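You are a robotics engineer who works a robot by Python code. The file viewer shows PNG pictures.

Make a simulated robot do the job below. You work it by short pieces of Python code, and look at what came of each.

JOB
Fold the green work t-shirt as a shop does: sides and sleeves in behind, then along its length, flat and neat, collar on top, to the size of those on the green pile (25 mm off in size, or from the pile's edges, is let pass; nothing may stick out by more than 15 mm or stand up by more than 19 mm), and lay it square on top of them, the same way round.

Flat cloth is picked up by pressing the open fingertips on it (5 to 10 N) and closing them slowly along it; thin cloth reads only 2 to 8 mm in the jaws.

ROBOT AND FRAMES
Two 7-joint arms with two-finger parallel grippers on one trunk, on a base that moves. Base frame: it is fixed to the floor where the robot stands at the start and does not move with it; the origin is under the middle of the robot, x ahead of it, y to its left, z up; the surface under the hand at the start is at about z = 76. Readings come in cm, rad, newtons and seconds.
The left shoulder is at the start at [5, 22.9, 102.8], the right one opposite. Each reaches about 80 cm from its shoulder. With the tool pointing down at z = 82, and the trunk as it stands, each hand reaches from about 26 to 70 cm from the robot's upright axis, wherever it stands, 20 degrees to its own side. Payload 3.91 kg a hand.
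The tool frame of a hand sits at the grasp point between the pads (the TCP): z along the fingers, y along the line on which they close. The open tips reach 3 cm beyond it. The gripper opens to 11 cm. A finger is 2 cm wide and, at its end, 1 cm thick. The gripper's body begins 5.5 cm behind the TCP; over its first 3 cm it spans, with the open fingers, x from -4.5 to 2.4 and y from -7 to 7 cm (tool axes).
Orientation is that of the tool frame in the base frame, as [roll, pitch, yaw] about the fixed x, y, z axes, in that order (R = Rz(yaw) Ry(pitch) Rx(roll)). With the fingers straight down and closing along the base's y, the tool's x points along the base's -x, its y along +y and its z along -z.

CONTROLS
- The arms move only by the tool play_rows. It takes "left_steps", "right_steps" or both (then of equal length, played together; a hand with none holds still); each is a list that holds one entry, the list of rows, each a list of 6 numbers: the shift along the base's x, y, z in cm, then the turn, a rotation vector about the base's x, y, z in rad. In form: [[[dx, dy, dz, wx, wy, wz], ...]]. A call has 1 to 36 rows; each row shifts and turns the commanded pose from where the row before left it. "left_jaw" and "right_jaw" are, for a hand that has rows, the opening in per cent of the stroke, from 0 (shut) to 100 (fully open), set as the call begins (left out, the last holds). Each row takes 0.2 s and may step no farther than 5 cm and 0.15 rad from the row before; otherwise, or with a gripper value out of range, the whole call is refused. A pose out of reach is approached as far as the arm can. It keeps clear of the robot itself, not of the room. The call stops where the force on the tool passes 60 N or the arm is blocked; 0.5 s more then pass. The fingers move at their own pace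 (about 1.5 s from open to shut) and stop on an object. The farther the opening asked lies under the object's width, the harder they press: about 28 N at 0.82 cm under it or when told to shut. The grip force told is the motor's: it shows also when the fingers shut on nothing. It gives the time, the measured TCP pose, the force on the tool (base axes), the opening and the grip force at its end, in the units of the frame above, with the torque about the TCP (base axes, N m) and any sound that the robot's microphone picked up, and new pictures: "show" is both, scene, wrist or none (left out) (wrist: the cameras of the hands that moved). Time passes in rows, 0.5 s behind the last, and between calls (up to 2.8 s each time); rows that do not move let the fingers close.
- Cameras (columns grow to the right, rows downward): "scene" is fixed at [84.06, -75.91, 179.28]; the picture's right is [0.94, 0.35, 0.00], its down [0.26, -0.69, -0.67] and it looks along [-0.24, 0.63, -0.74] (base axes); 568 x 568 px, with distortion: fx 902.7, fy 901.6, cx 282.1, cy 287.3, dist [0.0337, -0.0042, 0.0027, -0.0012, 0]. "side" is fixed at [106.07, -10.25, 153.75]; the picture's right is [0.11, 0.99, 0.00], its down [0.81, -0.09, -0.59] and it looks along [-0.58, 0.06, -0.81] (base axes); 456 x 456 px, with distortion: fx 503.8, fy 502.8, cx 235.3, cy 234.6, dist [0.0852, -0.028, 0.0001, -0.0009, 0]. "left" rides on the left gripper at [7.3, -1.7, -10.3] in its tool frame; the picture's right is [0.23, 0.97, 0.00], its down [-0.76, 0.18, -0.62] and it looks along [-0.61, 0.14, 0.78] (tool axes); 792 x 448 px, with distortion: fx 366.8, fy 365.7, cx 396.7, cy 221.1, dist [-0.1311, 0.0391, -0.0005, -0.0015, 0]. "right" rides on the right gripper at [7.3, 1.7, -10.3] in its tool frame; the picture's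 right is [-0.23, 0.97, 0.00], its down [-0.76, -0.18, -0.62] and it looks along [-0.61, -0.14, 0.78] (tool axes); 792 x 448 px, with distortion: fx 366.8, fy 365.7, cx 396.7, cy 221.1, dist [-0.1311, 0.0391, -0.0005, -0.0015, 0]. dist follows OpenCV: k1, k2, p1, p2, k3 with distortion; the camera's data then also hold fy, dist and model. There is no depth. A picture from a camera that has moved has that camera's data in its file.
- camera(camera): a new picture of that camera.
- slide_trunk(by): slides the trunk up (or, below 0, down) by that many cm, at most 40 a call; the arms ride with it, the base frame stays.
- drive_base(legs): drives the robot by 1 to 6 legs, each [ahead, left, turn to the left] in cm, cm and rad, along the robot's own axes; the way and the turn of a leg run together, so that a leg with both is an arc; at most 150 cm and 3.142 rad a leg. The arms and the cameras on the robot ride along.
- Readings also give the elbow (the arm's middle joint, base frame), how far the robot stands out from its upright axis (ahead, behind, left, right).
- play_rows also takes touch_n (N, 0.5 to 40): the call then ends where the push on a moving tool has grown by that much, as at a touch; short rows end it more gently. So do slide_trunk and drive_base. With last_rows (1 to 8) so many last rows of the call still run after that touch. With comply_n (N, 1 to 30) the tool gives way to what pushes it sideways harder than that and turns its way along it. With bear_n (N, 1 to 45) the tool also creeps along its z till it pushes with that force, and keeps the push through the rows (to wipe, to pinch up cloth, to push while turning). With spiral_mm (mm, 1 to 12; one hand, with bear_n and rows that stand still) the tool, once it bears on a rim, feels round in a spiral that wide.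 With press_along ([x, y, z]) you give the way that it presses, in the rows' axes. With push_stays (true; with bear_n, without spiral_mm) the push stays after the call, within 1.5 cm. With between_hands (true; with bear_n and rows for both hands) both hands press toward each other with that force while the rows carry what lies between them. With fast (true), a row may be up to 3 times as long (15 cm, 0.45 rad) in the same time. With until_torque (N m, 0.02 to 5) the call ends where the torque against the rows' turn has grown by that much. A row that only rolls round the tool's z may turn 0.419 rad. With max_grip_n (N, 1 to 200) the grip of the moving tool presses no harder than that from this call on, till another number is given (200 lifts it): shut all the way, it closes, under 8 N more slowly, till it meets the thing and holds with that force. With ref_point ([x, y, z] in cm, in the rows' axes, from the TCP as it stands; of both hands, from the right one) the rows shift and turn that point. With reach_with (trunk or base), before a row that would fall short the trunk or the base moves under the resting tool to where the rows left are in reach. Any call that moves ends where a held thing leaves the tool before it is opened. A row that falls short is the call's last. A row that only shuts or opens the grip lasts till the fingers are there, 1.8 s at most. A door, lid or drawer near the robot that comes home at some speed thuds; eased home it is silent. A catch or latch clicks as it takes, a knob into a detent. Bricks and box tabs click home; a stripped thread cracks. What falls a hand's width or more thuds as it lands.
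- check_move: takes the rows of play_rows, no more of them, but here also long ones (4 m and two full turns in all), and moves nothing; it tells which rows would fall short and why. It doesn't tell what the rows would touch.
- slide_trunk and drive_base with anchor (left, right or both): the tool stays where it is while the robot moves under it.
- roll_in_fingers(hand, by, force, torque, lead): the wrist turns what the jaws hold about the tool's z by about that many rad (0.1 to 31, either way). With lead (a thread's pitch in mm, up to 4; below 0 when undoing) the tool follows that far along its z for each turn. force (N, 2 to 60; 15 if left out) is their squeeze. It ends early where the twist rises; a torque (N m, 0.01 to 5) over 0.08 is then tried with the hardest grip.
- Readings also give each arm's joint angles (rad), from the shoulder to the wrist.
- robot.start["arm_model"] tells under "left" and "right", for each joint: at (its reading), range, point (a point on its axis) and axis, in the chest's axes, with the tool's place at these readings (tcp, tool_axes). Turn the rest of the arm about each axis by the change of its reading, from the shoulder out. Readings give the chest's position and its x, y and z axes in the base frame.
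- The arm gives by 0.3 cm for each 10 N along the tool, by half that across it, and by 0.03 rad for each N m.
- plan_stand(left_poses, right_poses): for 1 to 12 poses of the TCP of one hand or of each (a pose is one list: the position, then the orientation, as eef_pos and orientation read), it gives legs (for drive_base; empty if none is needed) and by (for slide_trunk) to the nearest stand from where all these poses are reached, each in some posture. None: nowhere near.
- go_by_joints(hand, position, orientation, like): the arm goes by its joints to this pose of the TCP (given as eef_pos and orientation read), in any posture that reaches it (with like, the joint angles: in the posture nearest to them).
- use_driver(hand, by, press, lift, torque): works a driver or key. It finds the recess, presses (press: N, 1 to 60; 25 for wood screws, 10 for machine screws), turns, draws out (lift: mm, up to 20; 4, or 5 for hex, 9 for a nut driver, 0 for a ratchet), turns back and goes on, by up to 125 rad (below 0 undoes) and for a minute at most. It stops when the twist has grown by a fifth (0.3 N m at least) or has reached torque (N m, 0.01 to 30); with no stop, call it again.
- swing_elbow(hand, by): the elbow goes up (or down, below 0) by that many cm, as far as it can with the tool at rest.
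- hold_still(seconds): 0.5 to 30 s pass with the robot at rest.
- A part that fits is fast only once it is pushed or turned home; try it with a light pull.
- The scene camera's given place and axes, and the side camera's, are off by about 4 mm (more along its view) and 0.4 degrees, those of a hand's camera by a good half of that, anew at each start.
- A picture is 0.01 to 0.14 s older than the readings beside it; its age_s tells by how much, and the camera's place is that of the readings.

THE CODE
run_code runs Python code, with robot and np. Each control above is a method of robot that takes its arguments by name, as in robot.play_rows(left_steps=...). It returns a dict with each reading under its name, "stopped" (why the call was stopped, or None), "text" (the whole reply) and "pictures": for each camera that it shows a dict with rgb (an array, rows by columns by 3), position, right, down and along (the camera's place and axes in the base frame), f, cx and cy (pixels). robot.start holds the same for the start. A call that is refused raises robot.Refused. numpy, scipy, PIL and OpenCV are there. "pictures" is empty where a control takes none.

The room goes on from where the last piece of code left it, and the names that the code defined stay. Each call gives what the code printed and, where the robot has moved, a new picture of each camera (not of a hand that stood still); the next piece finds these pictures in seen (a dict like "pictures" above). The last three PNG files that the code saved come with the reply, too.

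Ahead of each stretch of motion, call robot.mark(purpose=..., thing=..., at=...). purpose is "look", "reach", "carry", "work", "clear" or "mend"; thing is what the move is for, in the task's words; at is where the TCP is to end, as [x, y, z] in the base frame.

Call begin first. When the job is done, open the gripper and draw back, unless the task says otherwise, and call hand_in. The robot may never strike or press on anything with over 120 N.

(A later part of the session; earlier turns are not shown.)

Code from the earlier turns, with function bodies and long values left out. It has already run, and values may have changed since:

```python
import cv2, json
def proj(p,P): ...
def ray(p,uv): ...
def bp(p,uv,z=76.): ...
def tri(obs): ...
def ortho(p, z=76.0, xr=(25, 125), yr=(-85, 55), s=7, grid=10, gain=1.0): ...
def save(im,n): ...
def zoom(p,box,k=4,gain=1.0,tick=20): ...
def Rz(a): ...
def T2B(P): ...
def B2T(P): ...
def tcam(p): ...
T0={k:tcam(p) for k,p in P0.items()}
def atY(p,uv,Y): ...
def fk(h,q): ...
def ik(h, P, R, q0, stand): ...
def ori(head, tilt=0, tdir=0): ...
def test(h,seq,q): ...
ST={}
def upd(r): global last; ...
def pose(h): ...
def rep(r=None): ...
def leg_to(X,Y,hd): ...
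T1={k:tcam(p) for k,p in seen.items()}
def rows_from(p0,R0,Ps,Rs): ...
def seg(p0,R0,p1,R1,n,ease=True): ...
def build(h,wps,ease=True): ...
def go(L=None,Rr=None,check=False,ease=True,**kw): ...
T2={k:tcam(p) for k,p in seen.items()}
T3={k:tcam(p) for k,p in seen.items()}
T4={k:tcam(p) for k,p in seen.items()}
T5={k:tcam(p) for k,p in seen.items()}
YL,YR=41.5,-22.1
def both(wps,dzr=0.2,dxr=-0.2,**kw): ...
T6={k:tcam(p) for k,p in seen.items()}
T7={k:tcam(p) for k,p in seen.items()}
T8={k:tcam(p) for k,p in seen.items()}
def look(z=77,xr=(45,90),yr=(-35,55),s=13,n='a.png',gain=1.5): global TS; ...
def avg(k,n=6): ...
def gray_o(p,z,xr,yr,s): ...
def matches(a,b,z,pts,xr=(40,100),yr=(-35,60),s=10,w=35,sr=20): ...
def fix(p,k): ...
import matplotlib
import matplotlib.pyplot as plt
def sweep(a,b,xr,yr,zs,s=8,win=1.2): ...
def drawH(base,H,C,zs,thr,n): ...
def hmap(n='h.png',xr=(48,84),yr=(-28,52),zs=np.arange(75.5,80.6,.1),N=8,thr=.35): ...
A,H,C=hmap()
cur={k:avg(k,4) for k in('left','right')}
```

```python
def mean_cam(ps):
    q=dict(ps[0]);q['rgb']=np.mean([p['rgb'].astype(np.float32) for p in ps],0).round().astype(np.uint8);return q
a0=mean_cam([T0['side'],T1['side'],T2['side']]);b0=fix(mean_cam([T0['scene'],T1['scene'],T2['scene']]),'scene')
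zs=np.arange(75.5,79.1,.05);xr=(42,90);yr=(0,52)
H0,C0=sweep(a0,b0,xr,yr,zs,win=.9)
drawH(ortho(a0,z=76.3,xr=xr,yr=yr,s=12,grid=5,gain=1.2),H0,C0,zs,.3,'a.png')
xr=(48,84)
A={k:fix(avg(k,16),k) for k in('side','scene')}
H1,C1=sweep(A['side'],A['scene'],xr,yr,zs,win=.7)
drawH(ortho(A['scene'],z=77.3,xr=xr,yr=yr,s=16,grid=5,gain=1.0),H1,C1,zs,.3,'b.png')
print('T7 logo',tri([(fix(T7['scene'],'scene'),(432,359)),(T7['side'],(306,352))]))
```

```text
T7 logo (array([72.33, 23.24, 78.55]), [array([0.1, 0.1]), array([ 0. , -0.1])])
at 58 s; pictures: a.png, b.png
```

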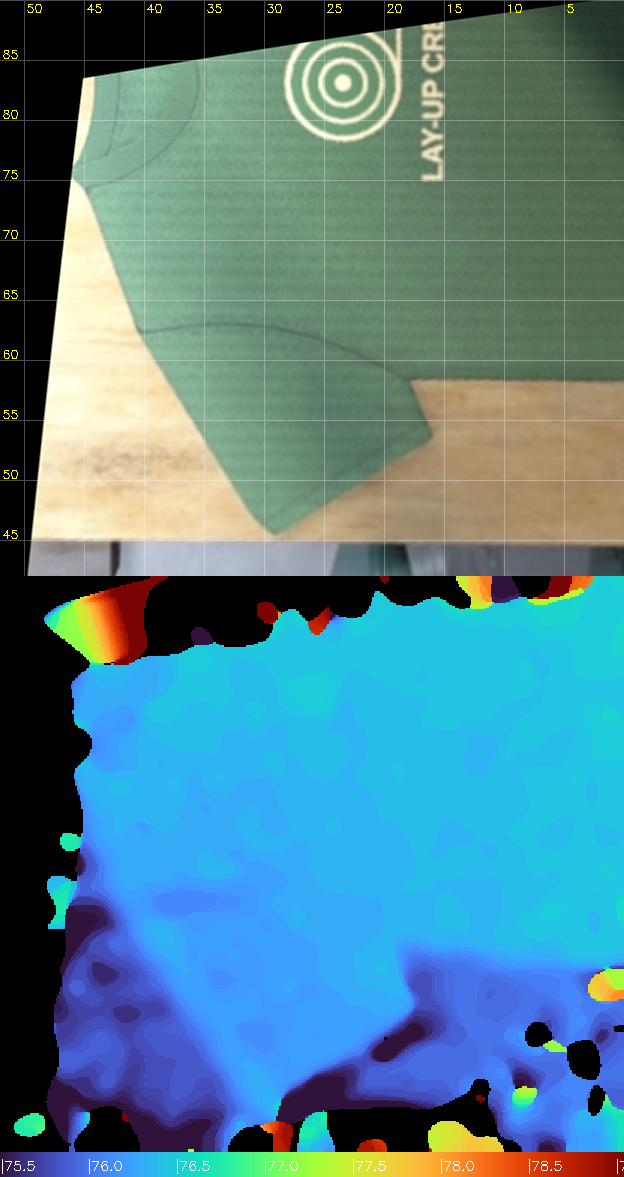

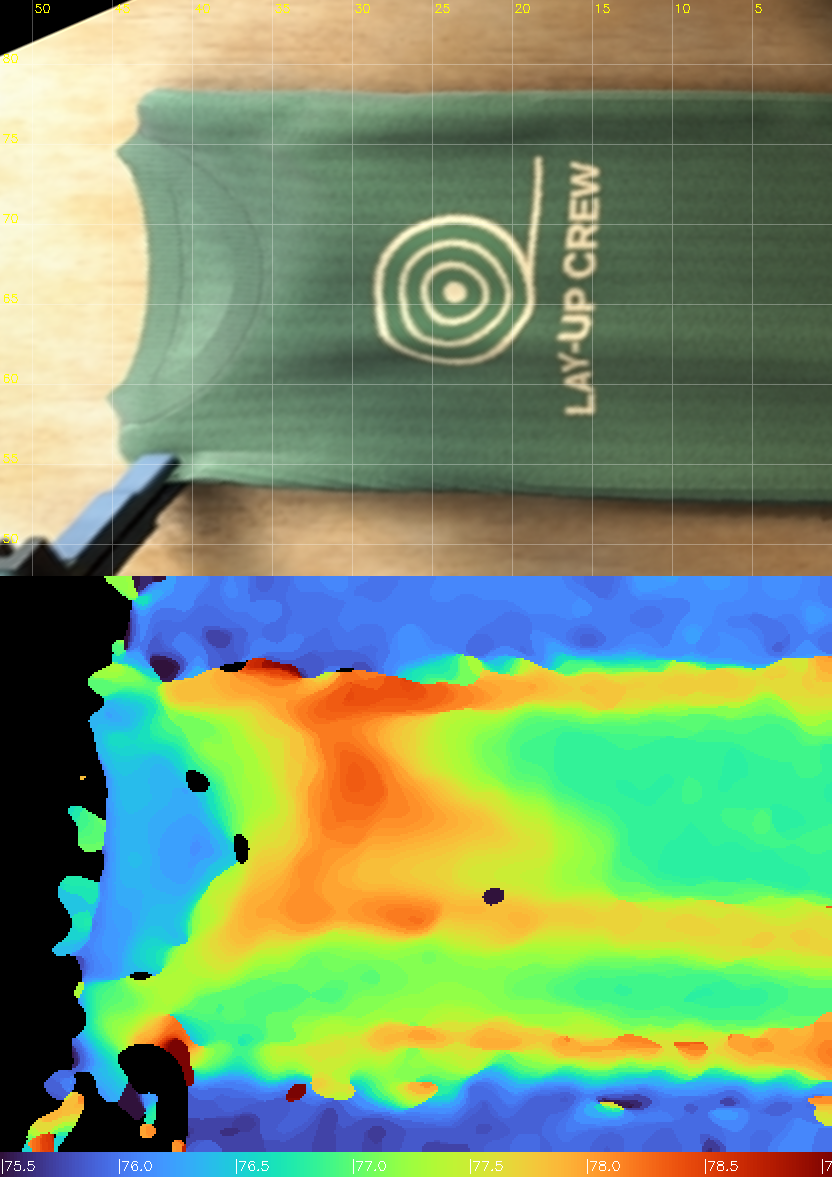

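```python
robot.mark(purpose='mend',thing='green work t-shirt',at=T2B([75.5,41.5,109.5]).tolist())
w=[(55,85,29,4),(64,94.5,27,6),(72.5,103.5,25,6),(75.7,109.3,25,5)]
c=both(w,dzr=0.2,dxr=0.1,check=True)
if 'every row is in reach' in c['text']: r=both(w,dzr=0.2,dxr=0.1)
```

```text
every row is in reach
stopped: None  t 63.1
left T [ 75.67  41.47 109.22] z [ 0.42  0.   -0.91] x [ 0. -1. -0.] F [-0.37 -1.75  0.  ] w 0.4 gf 28.1 elb [ 42.  57. 122.] q [ 1.89  0.96 -1.69  1.55 -1.64  1.36 -0.96]
right T [ 75.82 -22.04 109.46] z [ 0.42 -0.   -0.91] x [-0.  1. -0.] F [-0.13  0.9  -0.5 ] w 0.36 gf 28.7 elb [ 42. -37. 122.] q [ 1.91  0.93 -1.72  1.54 -1.63  1.34 -0.95]
base T [18.09  9.6 ] head -0.1 chest [20.12, 4.46, 115.97] out [61.0, 30.0, 54.0, 53.0]
at 63 s; pictures: scene, right, left, side
```

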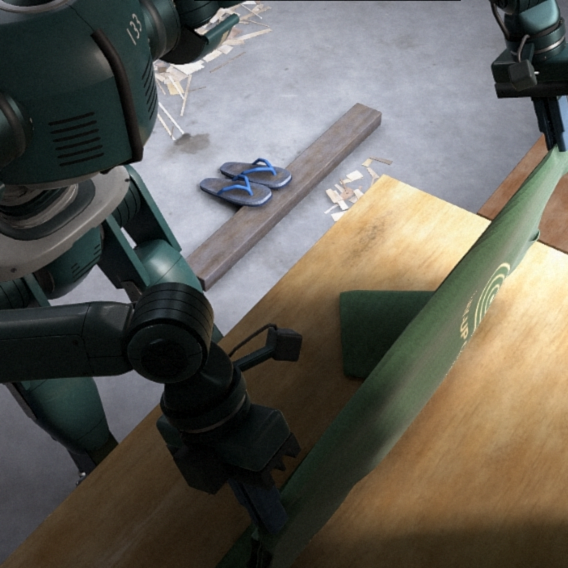

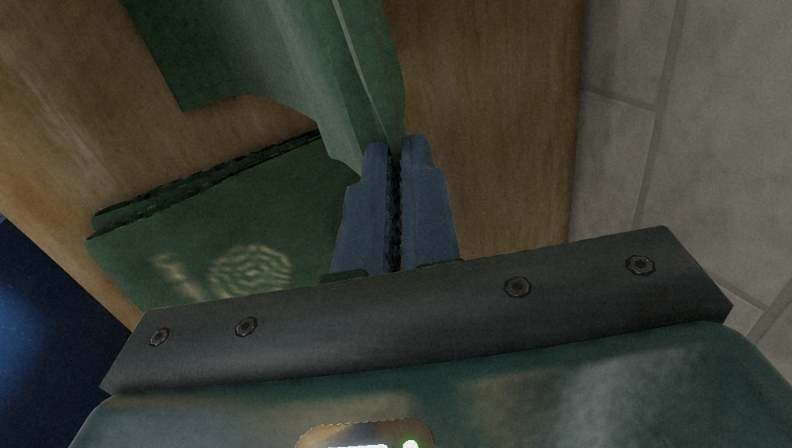

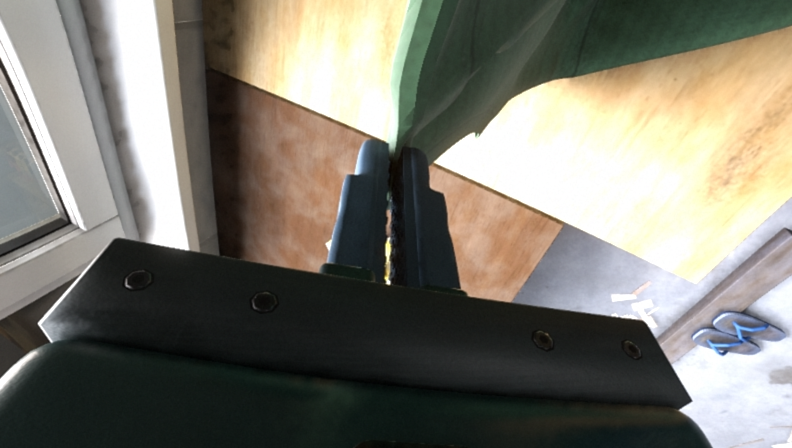

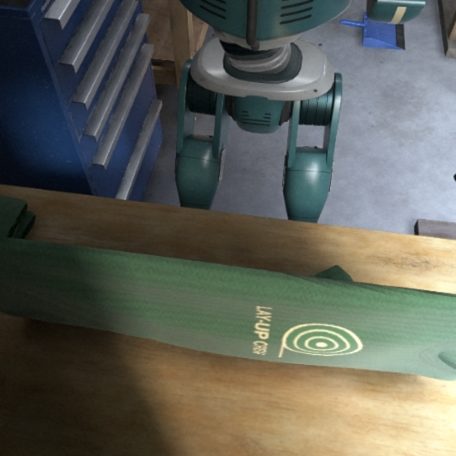

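```python
T9={k:tcam(p) for k,p in seen.items()}
print('hem corner',bp(T9['right'],[(183,112),(124,2)],76.7))
print('sleeve tip',bp(fix(T9['scene'],'scene'),[(339,293),(345,375),(434,292)],76.3),bp(T9['side'],[(335,264)],76.3))
print('left view',bp(T9['left'],[(790,26),(575,77)],76.1))
print('logo',tri([(fix(T9['scene'],'scene'),(492,298)),(T9['side'],(321.5,345))]))
c={k:avg(k,8) for k in('left','right','scene')}
save(np.vstack([zoom(c['left'],(360,0,792,200),3,1.9),zoom(c['right'],(60,0,492,200),3,2.2)]),'a.png')
save(zoom(c['scene'],(200,200,568,568),3,1.6),'b.png')
```

```text
hem corner [[ 65.62 -23.21  76.7 ]
 [ 65.93 -12.45  76.7 ]]
sleeve tip [[53.8  27.96 76.3 ]
 [63.03 15.27 76.3 ]
 [65.6  36.6  76.3 ]] [[53.74 27.59 76.3 ]]
left view [[56.04 30.56 76.1 ]
 [70.22 40.41 76.1 ]]
logo (array([78.33, 23.67, 94.97]), [array([0.1, 0. ]), array([ 0. , -0.1])])
at 64 s; pictures: a.png, b.png
```

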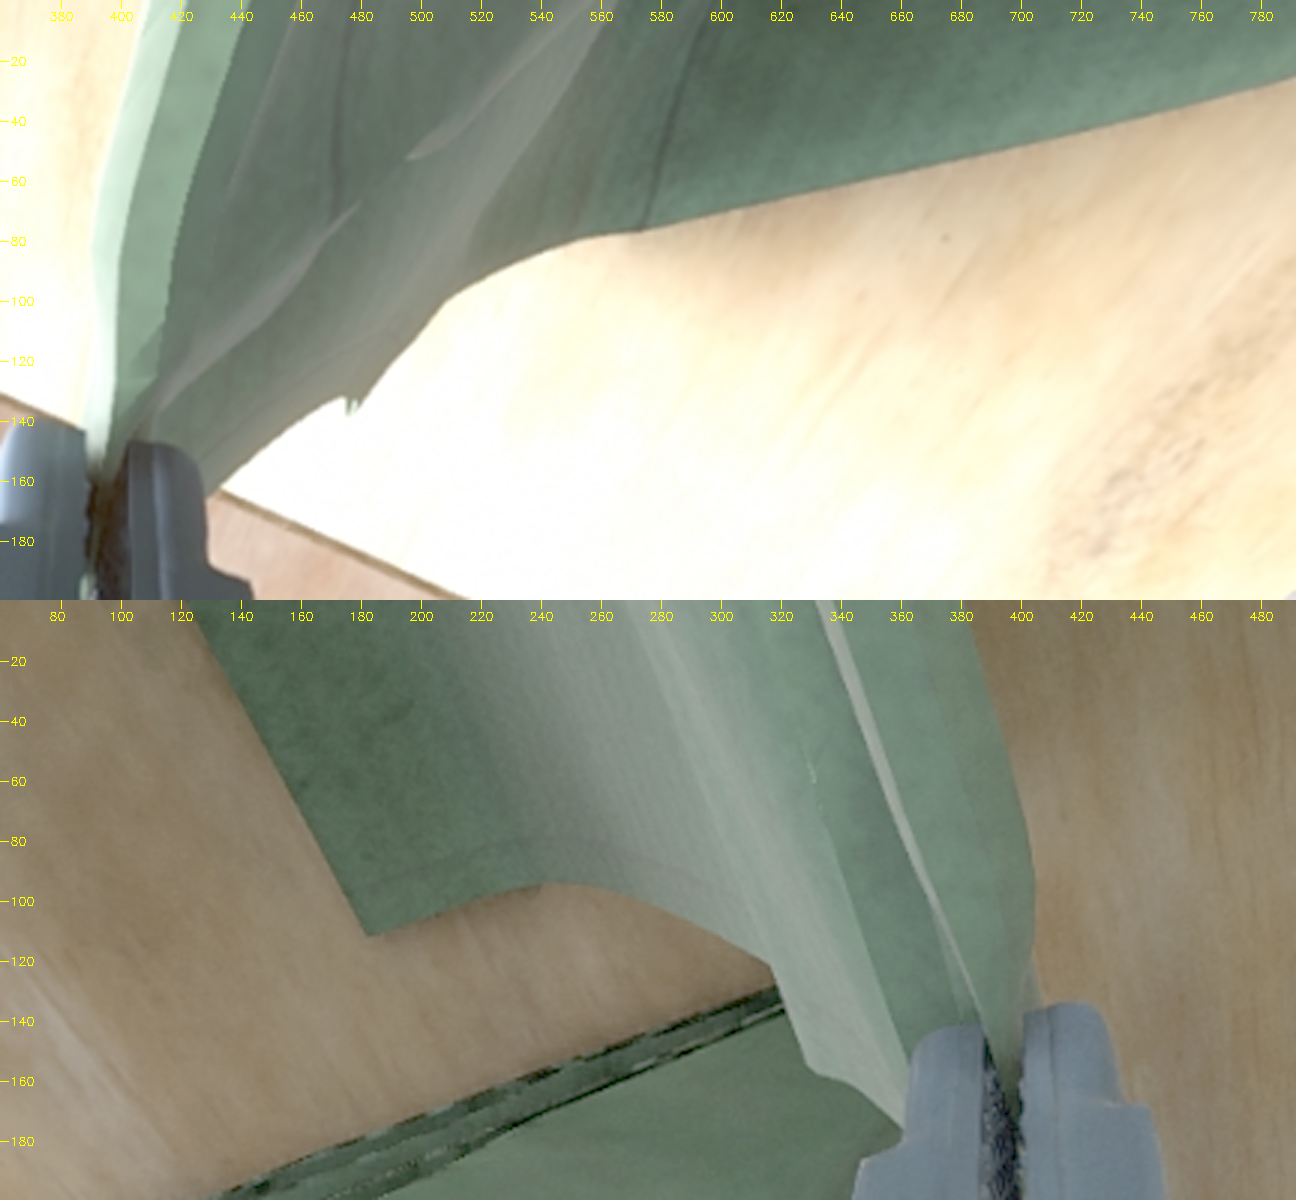

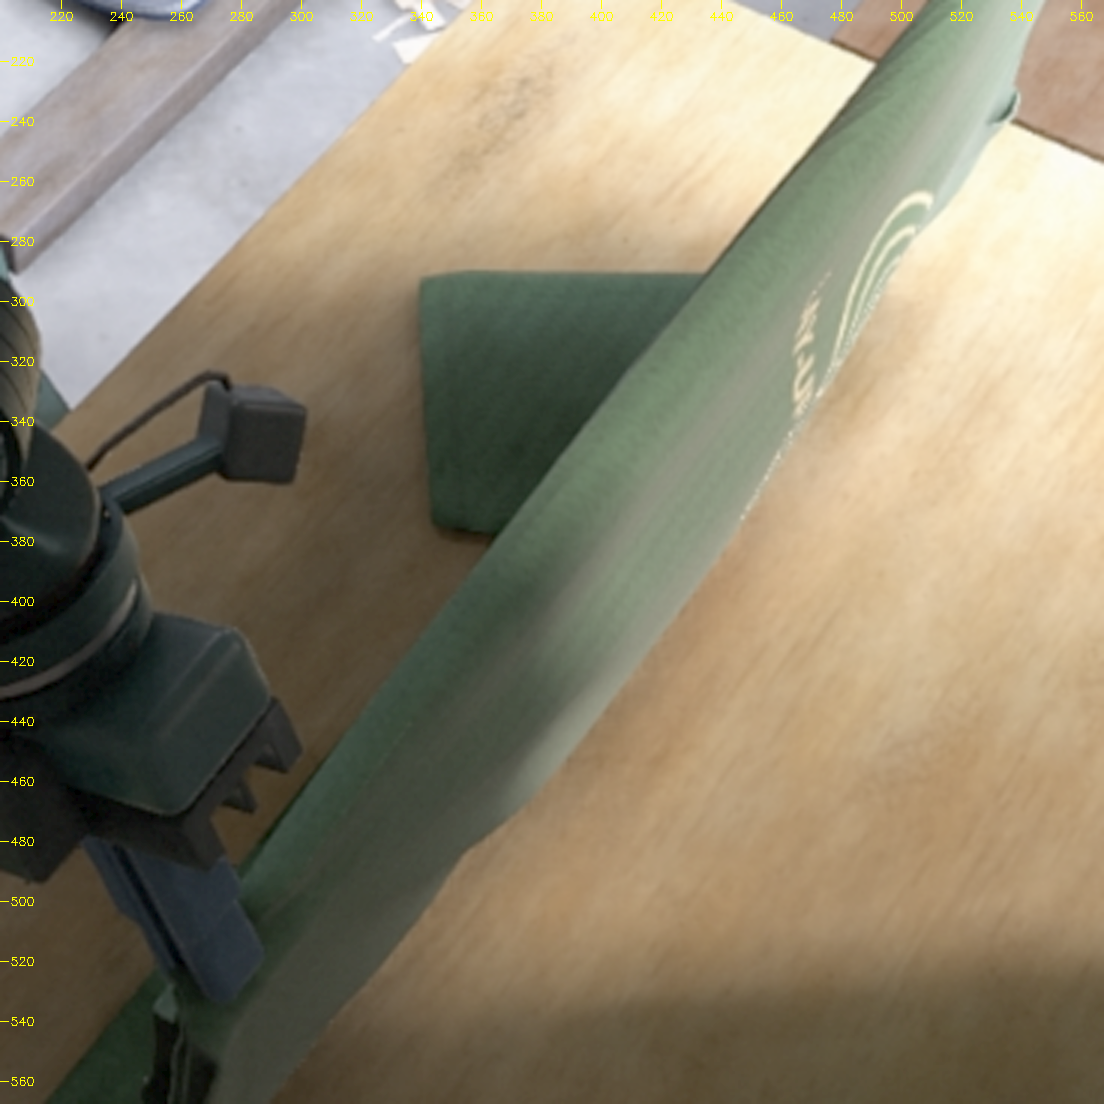

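```python
p,R=pose('right');tip=p+3*R[:,2];print('tip',tip)
print('flap corner',bp(T9['right'],[(330,155),(272,2)],tip[2]-8.9))
def both2(wps,**kw):
    L=[((X,YL,z),ori(-90,t),n) for X,z,t,n,dx,dz in wps];Rr=[((X+dx,YR,z+dz),ori(90,t),n) for X,z,t,n,dx,dz in wps]
    return go(L,Rr,**kw)
robot.mark(purpose='work',thing='green work t-shirt',at=T2B([51.2,41.5,80]).tolist())
w=[(77.6,104.2,25,5,0,.3),(77.3,102.6,25,2,0,.3),(74.5,101.4,25,4,0,.3),(68.4,100.0,25,7,0,.3),(64,95.8,24,5,.5,.4),(59.2,91.0,23,5,1.0,.4)]
c=both2(w,check=True)
if 'every row is in reach' in c['text']: r=both2(w)
T10={k:tcam(robot.camera(camera=k)['pictures'][k]) for k in('left','right','side','scene')}
save(np.vstack([zoom(T10['left'],(260,0,692,200),3,1.7),zoom(T10['right'],(200,0,632,200),3,2.2)]),'a.png')
```

```text
tip [ 77.1  -22.05 106.74]
flap corner [[ 75.78 -24.66  97.84]
 [ 75.75 -15.51  97.84]]
every row is in reach
stopped: None  t 69.9
left T [59.23 41.52 91.05] z [ 0.39 -0.   -0.92] x [-0. -1. -0.] F [ 0.07 -1.84  0.3 ] w 0.4 gf 28.1 elb [ 31.  62. 115.] q [ 1.55  1.39 -1.83  2.22 -2.08  1.11 -0.6 ]
right T [ 60.16 -22.09  91.42] z [ 0.39 -0.   -0.92] x [-0.  1. -0.] F [-0.23  0.87 -0.1 ] w 0.36 gf 27.7 elb [ 32. -43. 116.] q [ 1.63  1.33 -1.89  2.19 -2.06  1.1  -0.58]
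base T [18.09  9.6 ] head -0.1 chest [20.12, 4.45, 115.93] out [45.0, 30.0, 60.0, 59.0]
at 71 s; pictures: scene, right, left, side, a.png
```

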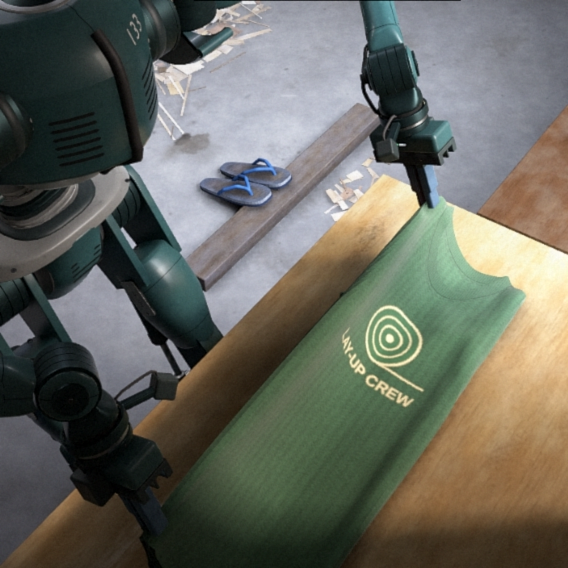

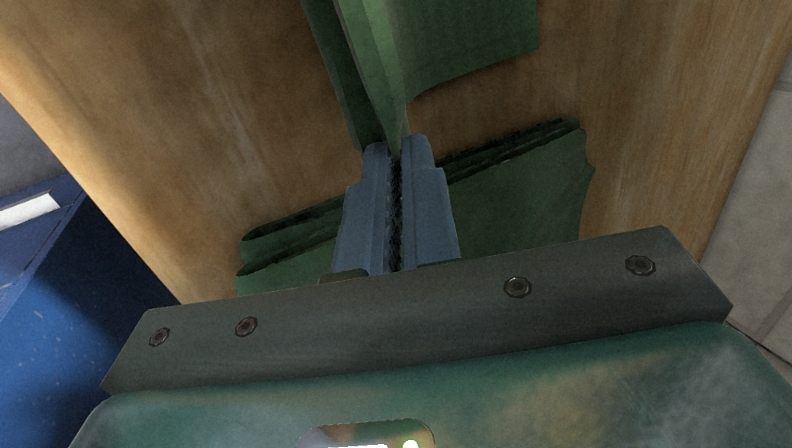

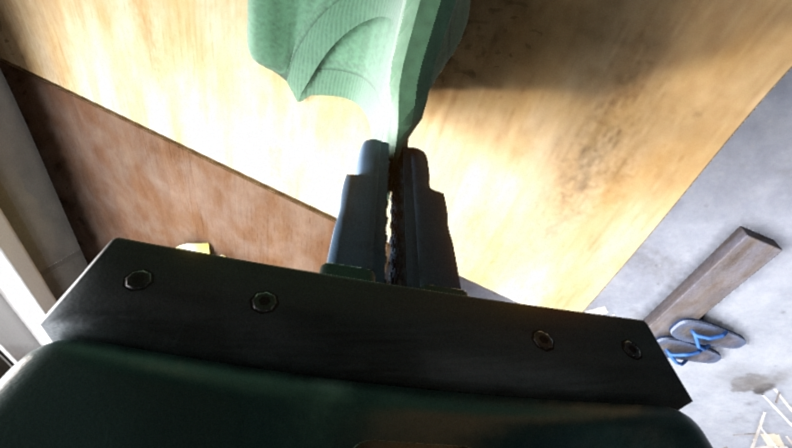

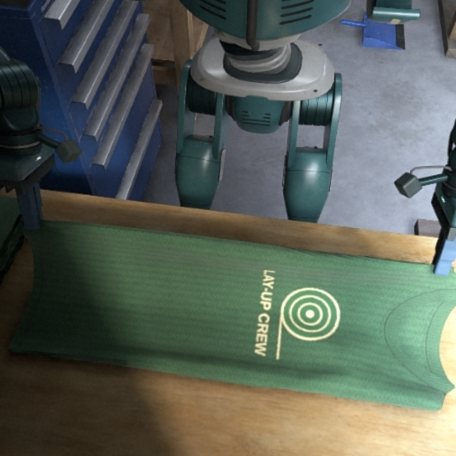

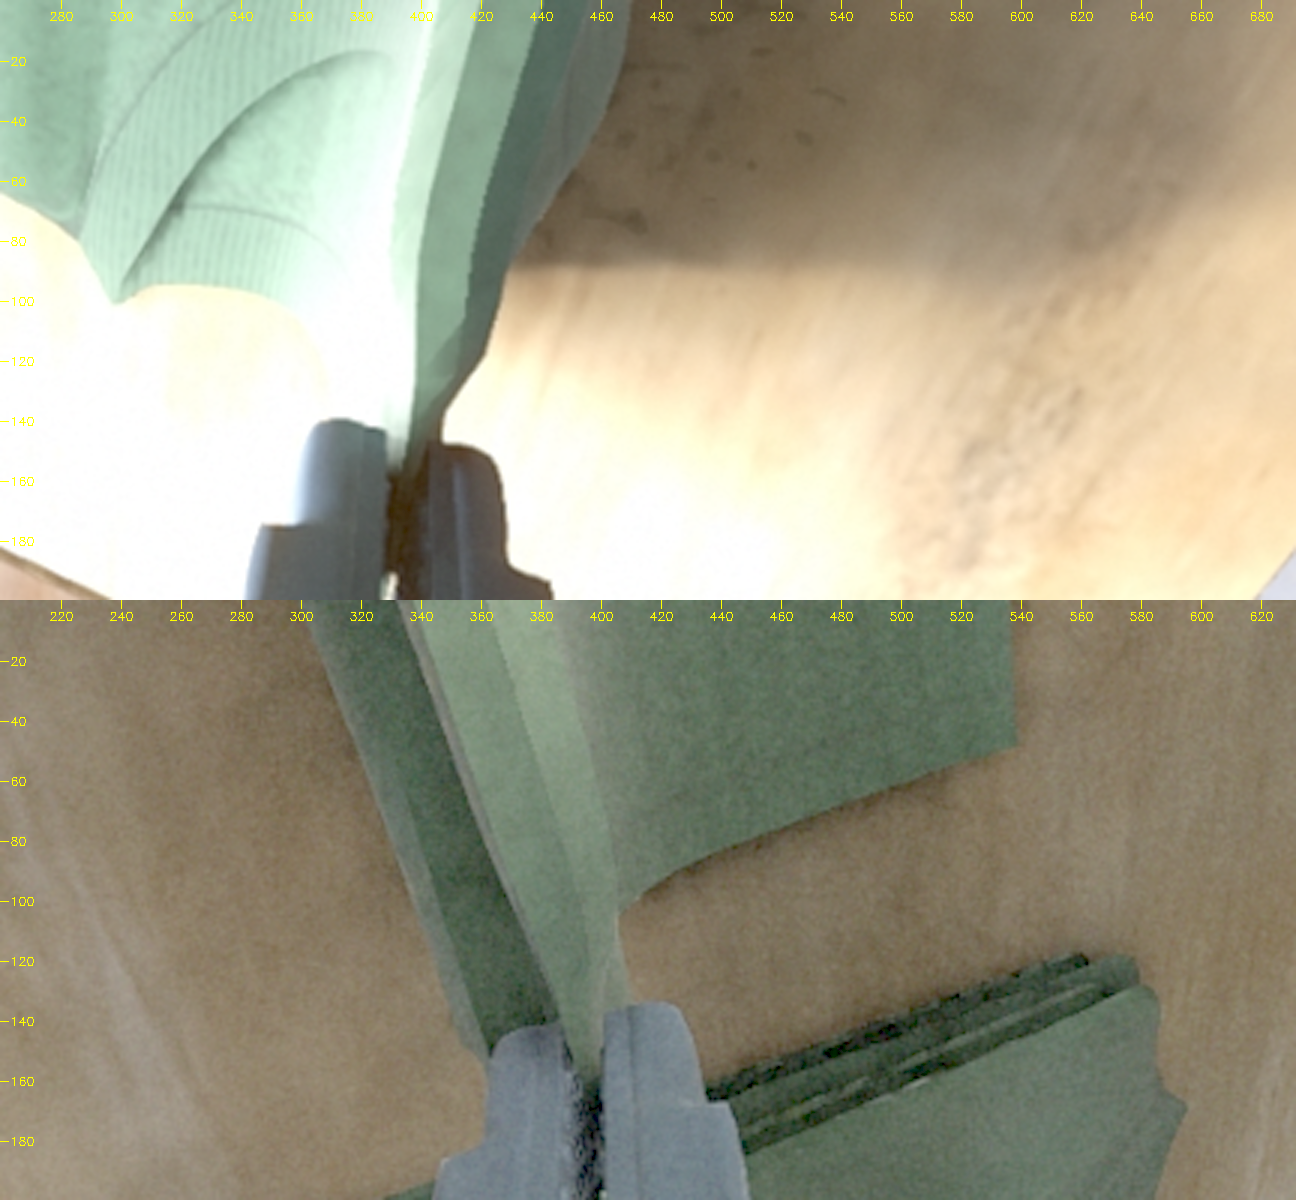

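```python
print('crease side',bp(T10['side'],[(9,351),(100,364),(200,378),(300,392),(437,410)],77.0))
print('logo',tri([(fix(T10['scene'],'scene'),(389.5,338)),(T10['side'],(309.5,314))]))
p,R=pose('right');tip=p+3*R[:,2];print('tip',tip)
print('flap corner',bp(T10['right'],[(357,147),(301,2)],tip[2]-8.9))
print('sleeve belly',bp(T10['left'],[(469,10),(450,55)],79))
A,H,C=hmap(zs=np.arange(75.5,83,.1),yr=(-10,52))
```

```text
crease side [[ 78.04 -23.34  77.  ]
 [ 78.24  -8.57  77.  ]
 [ 78.29   7.37  77.  ]
 [ 78.21  22.83  77.  ]
 [ 77.72  42.93  77.  ]]
logo (array([65.33, 23.47, 77.98]), [array([0.2, 0.2]), array([ 0.1, -0.2])])
tip [ 61.34 -22.09  88.66]
flap corner [[ 61.51 -24.86  79.76]
 [ 61.07 -15.91  79.76]]
sleeve belly [[61.28 35.98 79.  ]
 [61.58 38.58 79.  ]]
at 71 s; pictures: h.png
```

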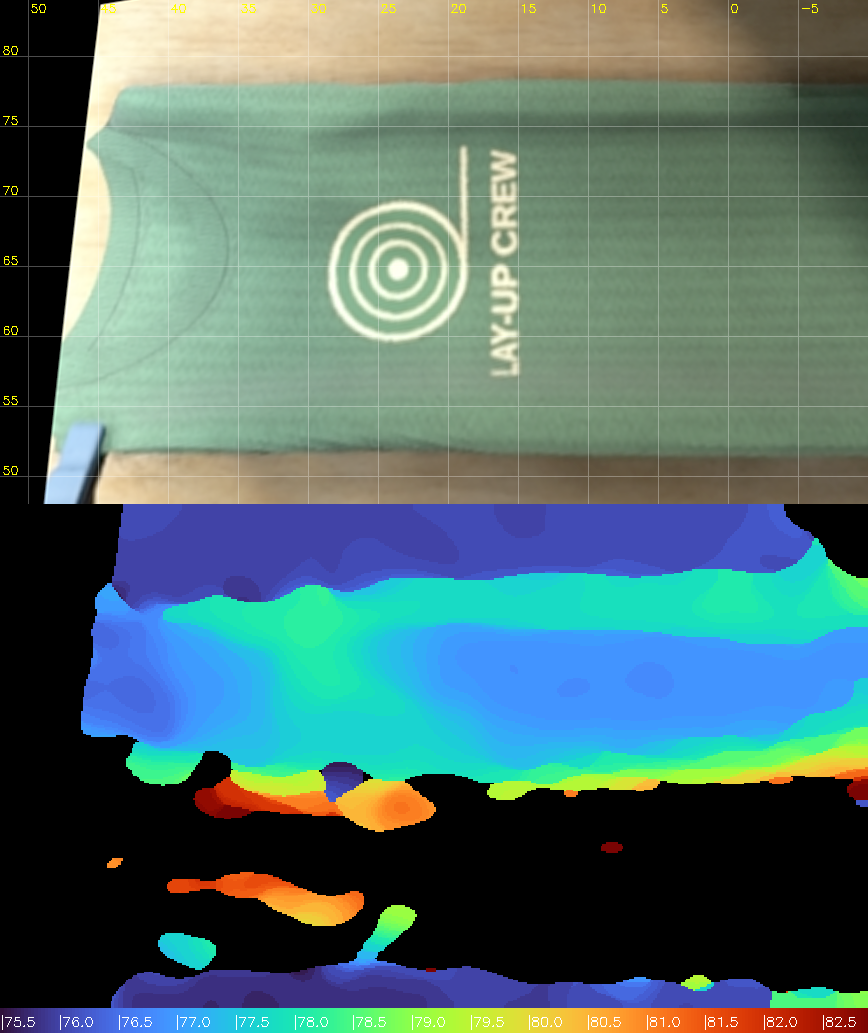

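```python
w=[(56.9,88.1,22,3,1.7,.4),(53.3,86.5,21,5,.9,.4),(51.6,83.6,20,4,-.2,.5),(51.0,81.3,20,3,-.5,.55),(50.9,79.9,20,2,-.5,.55)]
c=both2(w,check=True)
q=np.array(ST['right_joint angles'])
for X,z,t,n,dx,dz in w:
    q,e,el=ik('right',(X+dx,YR,z+dz),ori(90,t),q,(18.2,9.4,0,115.9));print(q,round(e,1),el)
if 'every row is in reach' in c['text']:
    r=both2(w)
    A,H,C=hmap(zs=np.arange(75.5,79.1,.05),xr=(45,84))
```

```text
every row is in reach
[ 1.57  1.34 -1.94  2.2  -2.14  1.06 -0.54] 0.0 [ 32.12 -43.25 115.18]
[ 1.52  1.43 -1.98  2.32 -2.24  1.05 -0.48] 0.0 [ 29.38 -43.93 114.81]
[ 1.45  1.45 -2.04  2.35 -2.37  1.01 -0.41] 0.0 [ 28.52 -44.07 114.33]
[ 1.39  1.43 -2.08  2.33 -2.47  0.96 -0.35] 0.0 [ 28.96 -43.96 113.86]
[ 1.36  1.41 -2.09  2.3  -2.52  0.93 -0.31] 0.0 [ 29.64 -43.79 113.48]
stopped: None  t 74.9
left T [50.92 41.53 79.89] z [ 0.35  0.   -0.94] x [ 0. -1.  0.] F [-0.03 -1.46  0.6 ] w 0.4 gf 28.3 elb [ 30.  63. 114.] q [ 1.37  1.41 -2.12  2.28 -2.53  0.9  -0.31]
right T [ 50.43 -22.04  80.54] z [ 0.34 -0.   -0.94] x [0. 1. 0.] F [0.01 1.14 0.8 ] w 0.36 gf 27.8 elb [ 30. -44. 114.] q [ 1.39  1.4  -2.13  2.31 -2.52  0.94 -0.29]
base T [18.09  9.6 ] head -0.1 chest [20.1, 4.46, 115.92] out [36.0, 30.0, 60.0, 60.0]
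at 75 s; pictures: scene, right, left, side, h.png
```

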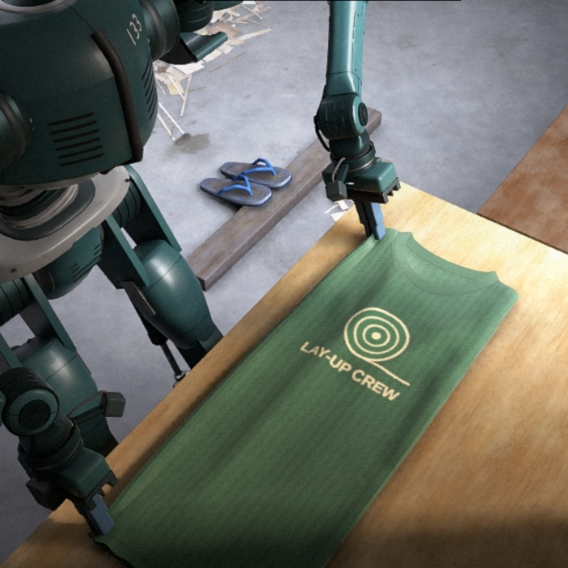

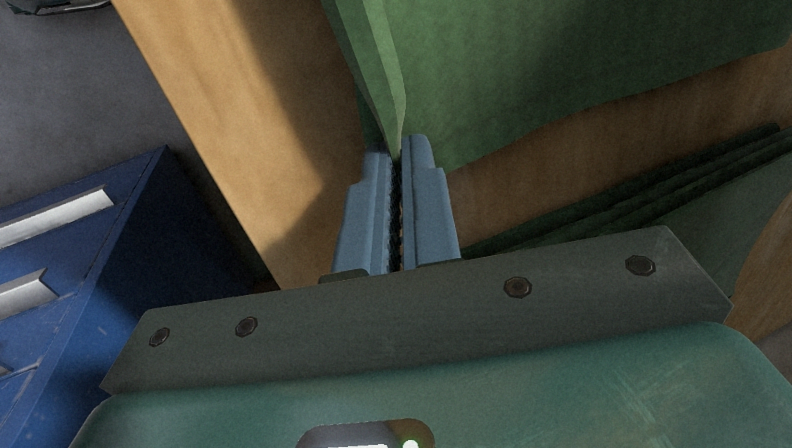

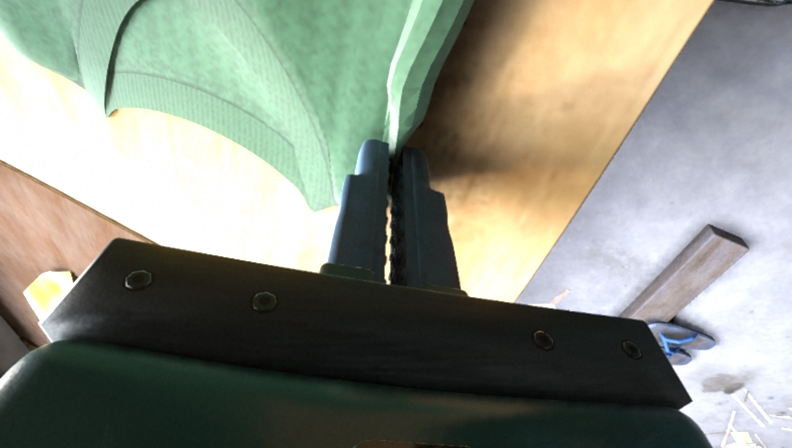

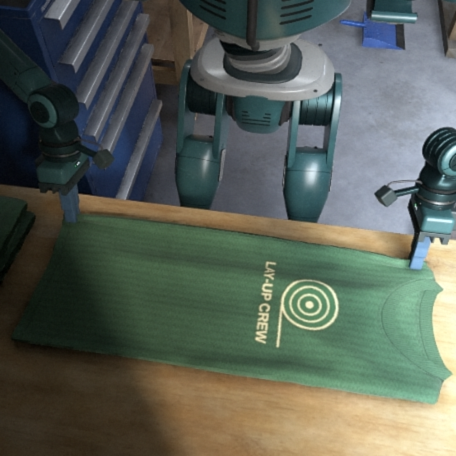

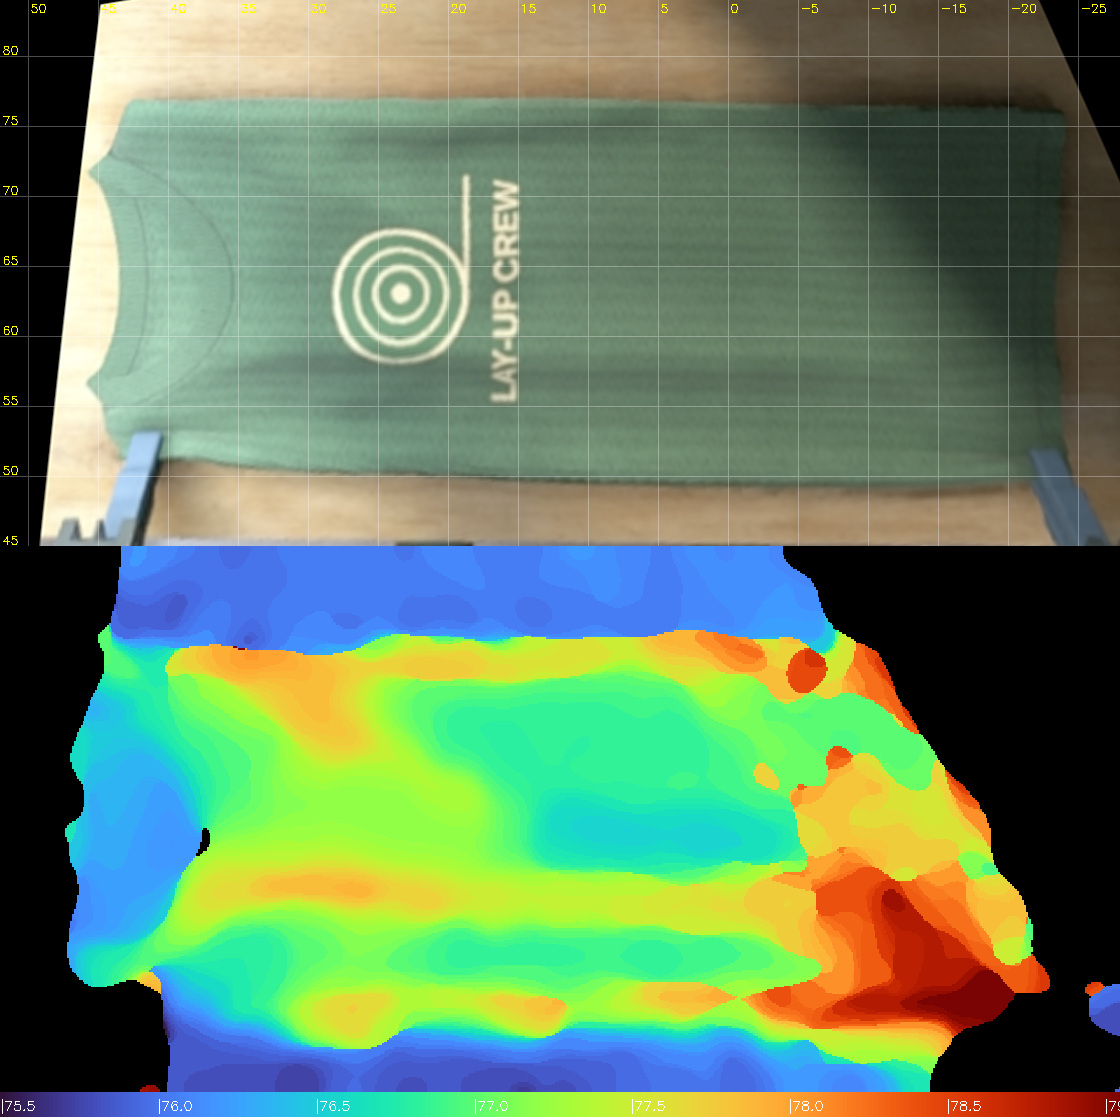

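```python
T11={k:tcam(p) for k,p in seen.items()}
save(np.hstack([zoom(T2['right'],(0,60,300,448),2.2,1.8),zoom(T5['right'],(0,60,300,448),2.2,1.8)]),'a.png')
save(np.hstack([zoom(T4['right'],(0,60,300,448),2.2,1.8),zoom(T11['right'],(0,60,300,448),2.2,1.8)]),'b.png')
print('top corner',tri([(T2['right'],(82,266)),(T5['right'],(37,314))]))
print('bottom corner',tri([(T2['right'],(248,78)),(T5['right'],(135,116)),(T4['right'],(178,108)),(T11['right'],(166,145))]))
print('low handle end',tri([(T2['right'],(223,89)),(T5['right'],(99,134)),(T4['right'],(160,121)),(T11['right'],(102,189))]))
print('glass base',tri([(T2['right'],(79,339)),(T5['right'],(34,402))]))
```

```text
top corner (array([ 12.51, -39.06,  91.65]), [array([3.4, 4.4]), array([-5.7, -4.1])])
bottom corner (array([ 27.5 , -29.4 ,  40.09]), [array([ 0.4, -1.7]), array([ 2.4, -7.1]), array([ 8.6, -2.5]), array([-17.1,  20.5])])
low handle end (array([ 13.18, -33.37,  27.42]), [array([0.9, 0.4]), array([0.9, 0.2]), array([-0.6,  0.4]), array([-2.3, -1.3])])
glass base (array([  6.83, -48.46,  97.25]), [array([0.7, 0.8]), array([-1.3, -0.6])])
at 75 s; pictures: a.png, b.png
```

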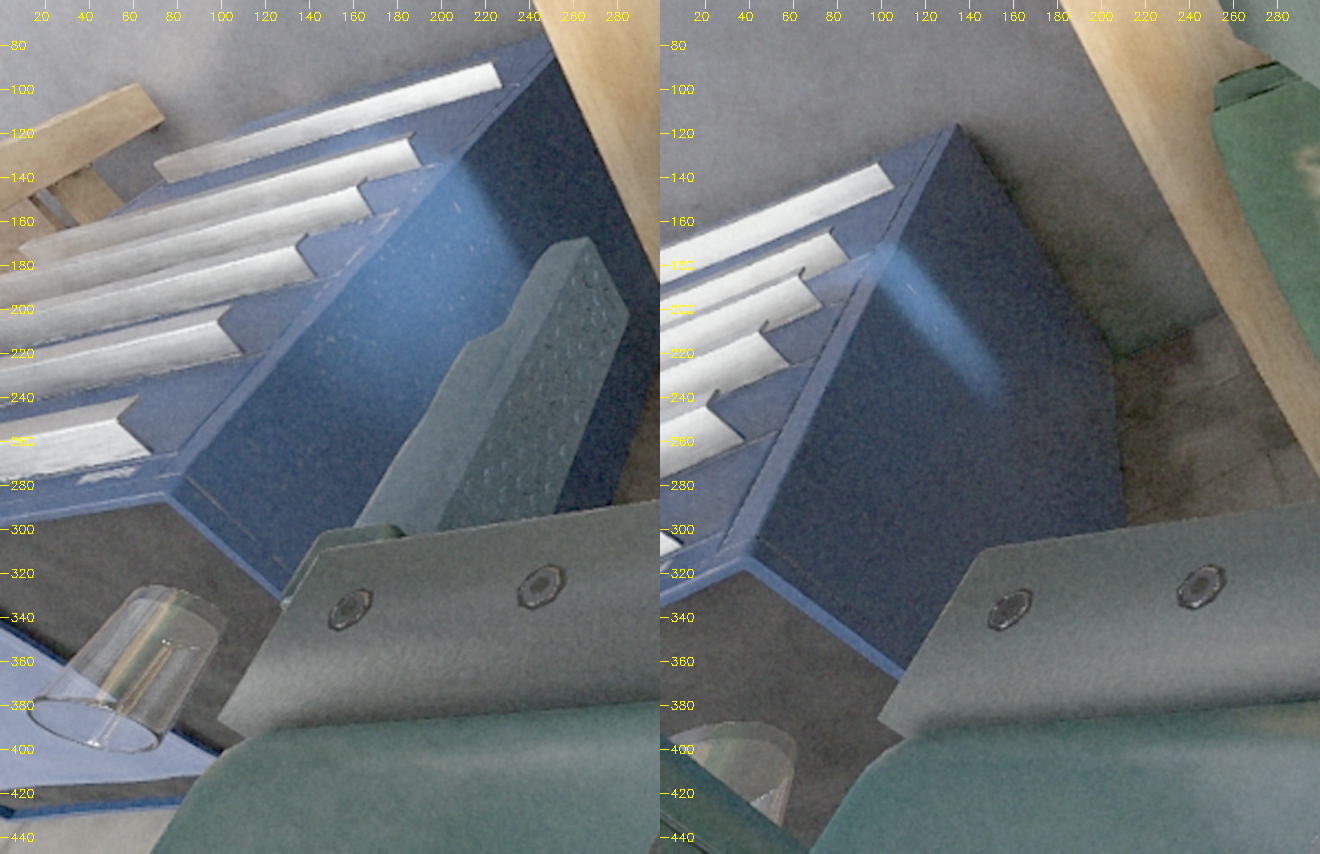

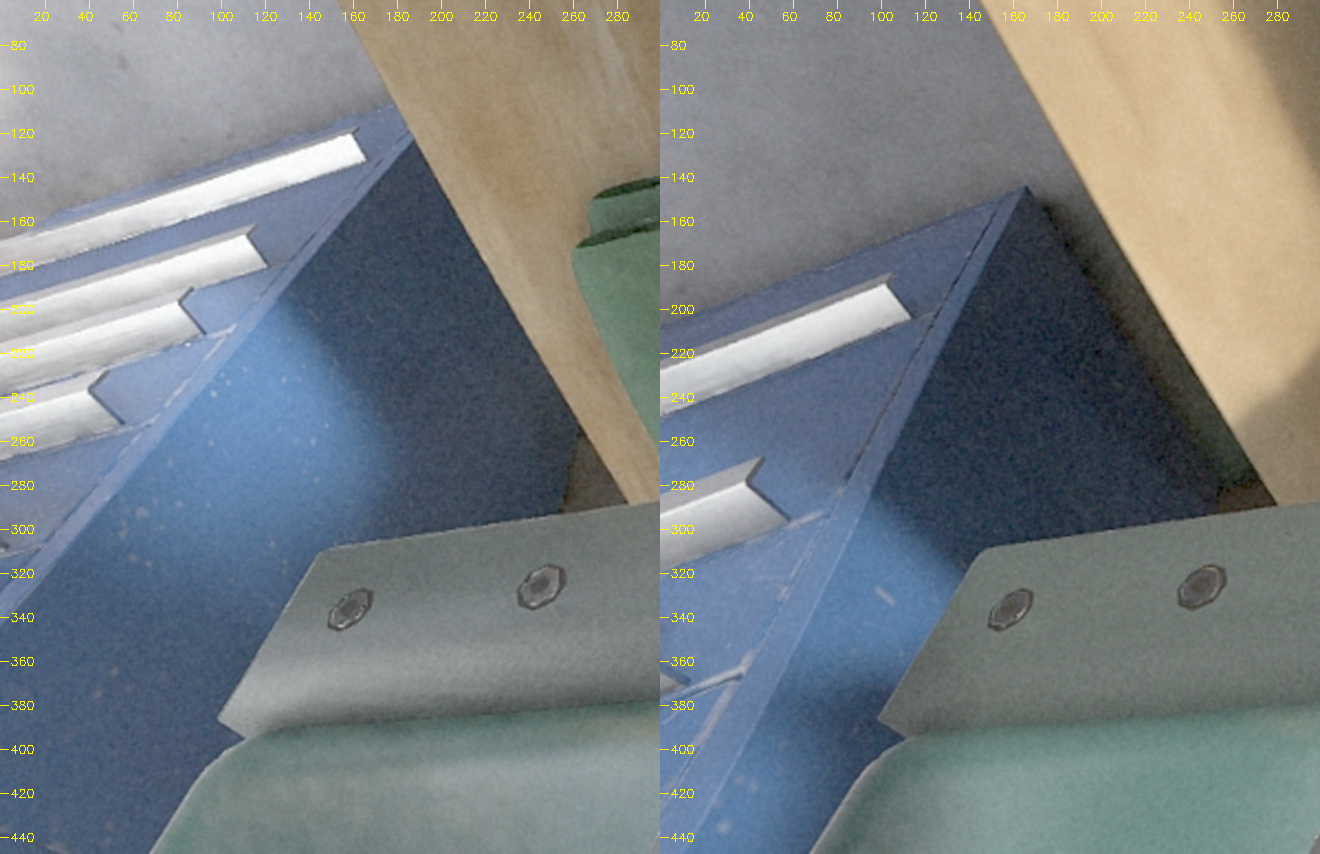

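```python
sc=fix(T3['scene'],'scene')
print('thighL',tri([(T3['side'],(306,165)),(sc,(165,285))]))
print('thighR',tri([(T3['side'],(197,160)),(sc,(40,375))]))
print('pelvis front',bp(T3['side'],[(262,99),(258,132)],90),bp(T3['side'],[(258,132)],80))
def ik2(h,P,R,stand,q0):
    best=None
    q,e,el=ik(h,P,R,q0,stand);return q,e,el
def wristdist(h,P,R,st):
    Rs=Rz(st[2]);sh=Rs@np.array([5,22.9 if h=='left' else -22.9,0])+np.array([st[0],st[1],st[3]])
    return np.linalg.norm(np.array(P)-19*R[:,2]-sh)
for Xr,Yr,hd,z in[(24,-9,-20,120),(24,-9,-25,120),(25,-10,-15,120),(26,-10,-15,120),(24,-11,-22,120),(27,-10,-10,120)]:
    st=(Xr,Yr,np.radians(hd),z);o=[]
    for h,Y in(('left',-33.1),('right',-54.1)):
        o.append([round(float(wristdist(h,(X,Y,zz),ori(-90,t),st)),1) for X,zz,t in((85,113,60),(80,110,50),(65,96,40),(49,84,30))])
    print(st[:2],hd,o)
for st in[(24,8,0,116),(24,9.6,0,116),(18,9.6,0,116),(24,0,0,116),(24,4,0,116)]:
    print(st,wristdist('right',(73.9,9.8,79.5),ori(0),st),wristdist('left',(53,9.8,79.5),ori(0),st))
```

```text
thighL (array([23.18, 20.72, 67.41]), [array([-3.1,  6.1]), array([-3.3, -8.6])])
thighR (array([19.97, -4.93, 64.56]), [array([ 0.6, -1.5]), array([1.1, 2.3])])
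pelvis front [[26.94 10.6  90.  ]
 [36.13 10.93 90.  ]] [[25.29 10.   80.  ]]
(24, -9) -20 [[54.4, 52.6, 47.8, 48.2], [52.5, 49.7, 39.8, 34.8]]
(24, -9) -25 [[52.5, 50.7, 46.1, 47.0], [54.5, 51.7, 41.7, 36.1]]
(25, -10) -15 [[54.9, 53.1, 48.0, 48.2], [49.3, 46.5, 36.8, 32.5]]
(26, -10) -15 [[54.3, 52.5, 47.7, 48.2], [48.4, 45.6, 36.0, 32.0]]
(24, -11) -22 [[52.0, 50.2, 45.3, 45.9], [52.5, 49.6, 39.5, 34.1]]
(27, -10) -10 [[55.5, 53.7, 48.8, 49.0], [45.6, 42.9, 33.7, 30.7]]
(24, 8, 0, 116) 54.15117727252105 36.434324475691874
(24, 9.6, 0, 116) 53.44034056777708 37.38368628158545
(18, 9.6, 0, 116) 58.57192160071241 41.491444901328755
(24, 0, 0, 116) 58.237015720244464 32.46320994602967
(24, 4, 0, 116) 56.088768929260695 34.273313233476564
at 75 s; pictures: none, as the robot has not moved
```

```python
robot.mark(purpose='clear',thing='green work t-shirt',at=T2B([47.5,40,90]).tolist())
L=[((50.8,41.2,79.9),ori(-90,20),3),((49.0,41.2,83.2),ori(-90,19),4),((49.5,39,91),ori(-80,10),5)]
Rr=[((50.3,-21.8,80.5),ori(90,20),3),((48.5,-21.8,83.8),ori(90,19),4),((51,-19.5,91.5),ori(80,10),5)]
c=go(L,Rr,check=True)
if 'every row is in reach' in c['text']:
    r=go(L,Rr,left_jaw=26,right_jaw=26)
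    A,H,C=hmap(zs=np.arange(75.5,79.1,.05),xr=(45,84))
```

```text
every row is in reach
stopped: None  t 78.1
left T [49.5  38.95 90.99] z [ 0.17 -0.   -0.99] x [ 0.17 -0.98  0.03] F [-0.05 -0.22  0.3 ] w 2.88 gf 0.2 elb [ 29.  63. 115.] q [ 1.59  1.46 -1.86  2.45 -1.93  1.3  -0.35]
right T [ 50.98 -19.49  91.49] z [ 0.17 -0.   -0.99] x [0.17 0.99 0.03] F [0.  0.  0.2] w 2.88 gf 0.1 elb [ 31. -44. 116.] q [ 1.62  1.38 -1.87  2.4  -1.9   1.31 -0.34]
base T [18.09  9.6 ] head -0.1 chest [20.13, 4.44, 115.92] out [38.0, 30.0, 60.0, 59.0]
at 78 s; pictures: scene, right, left, side, h.png
```

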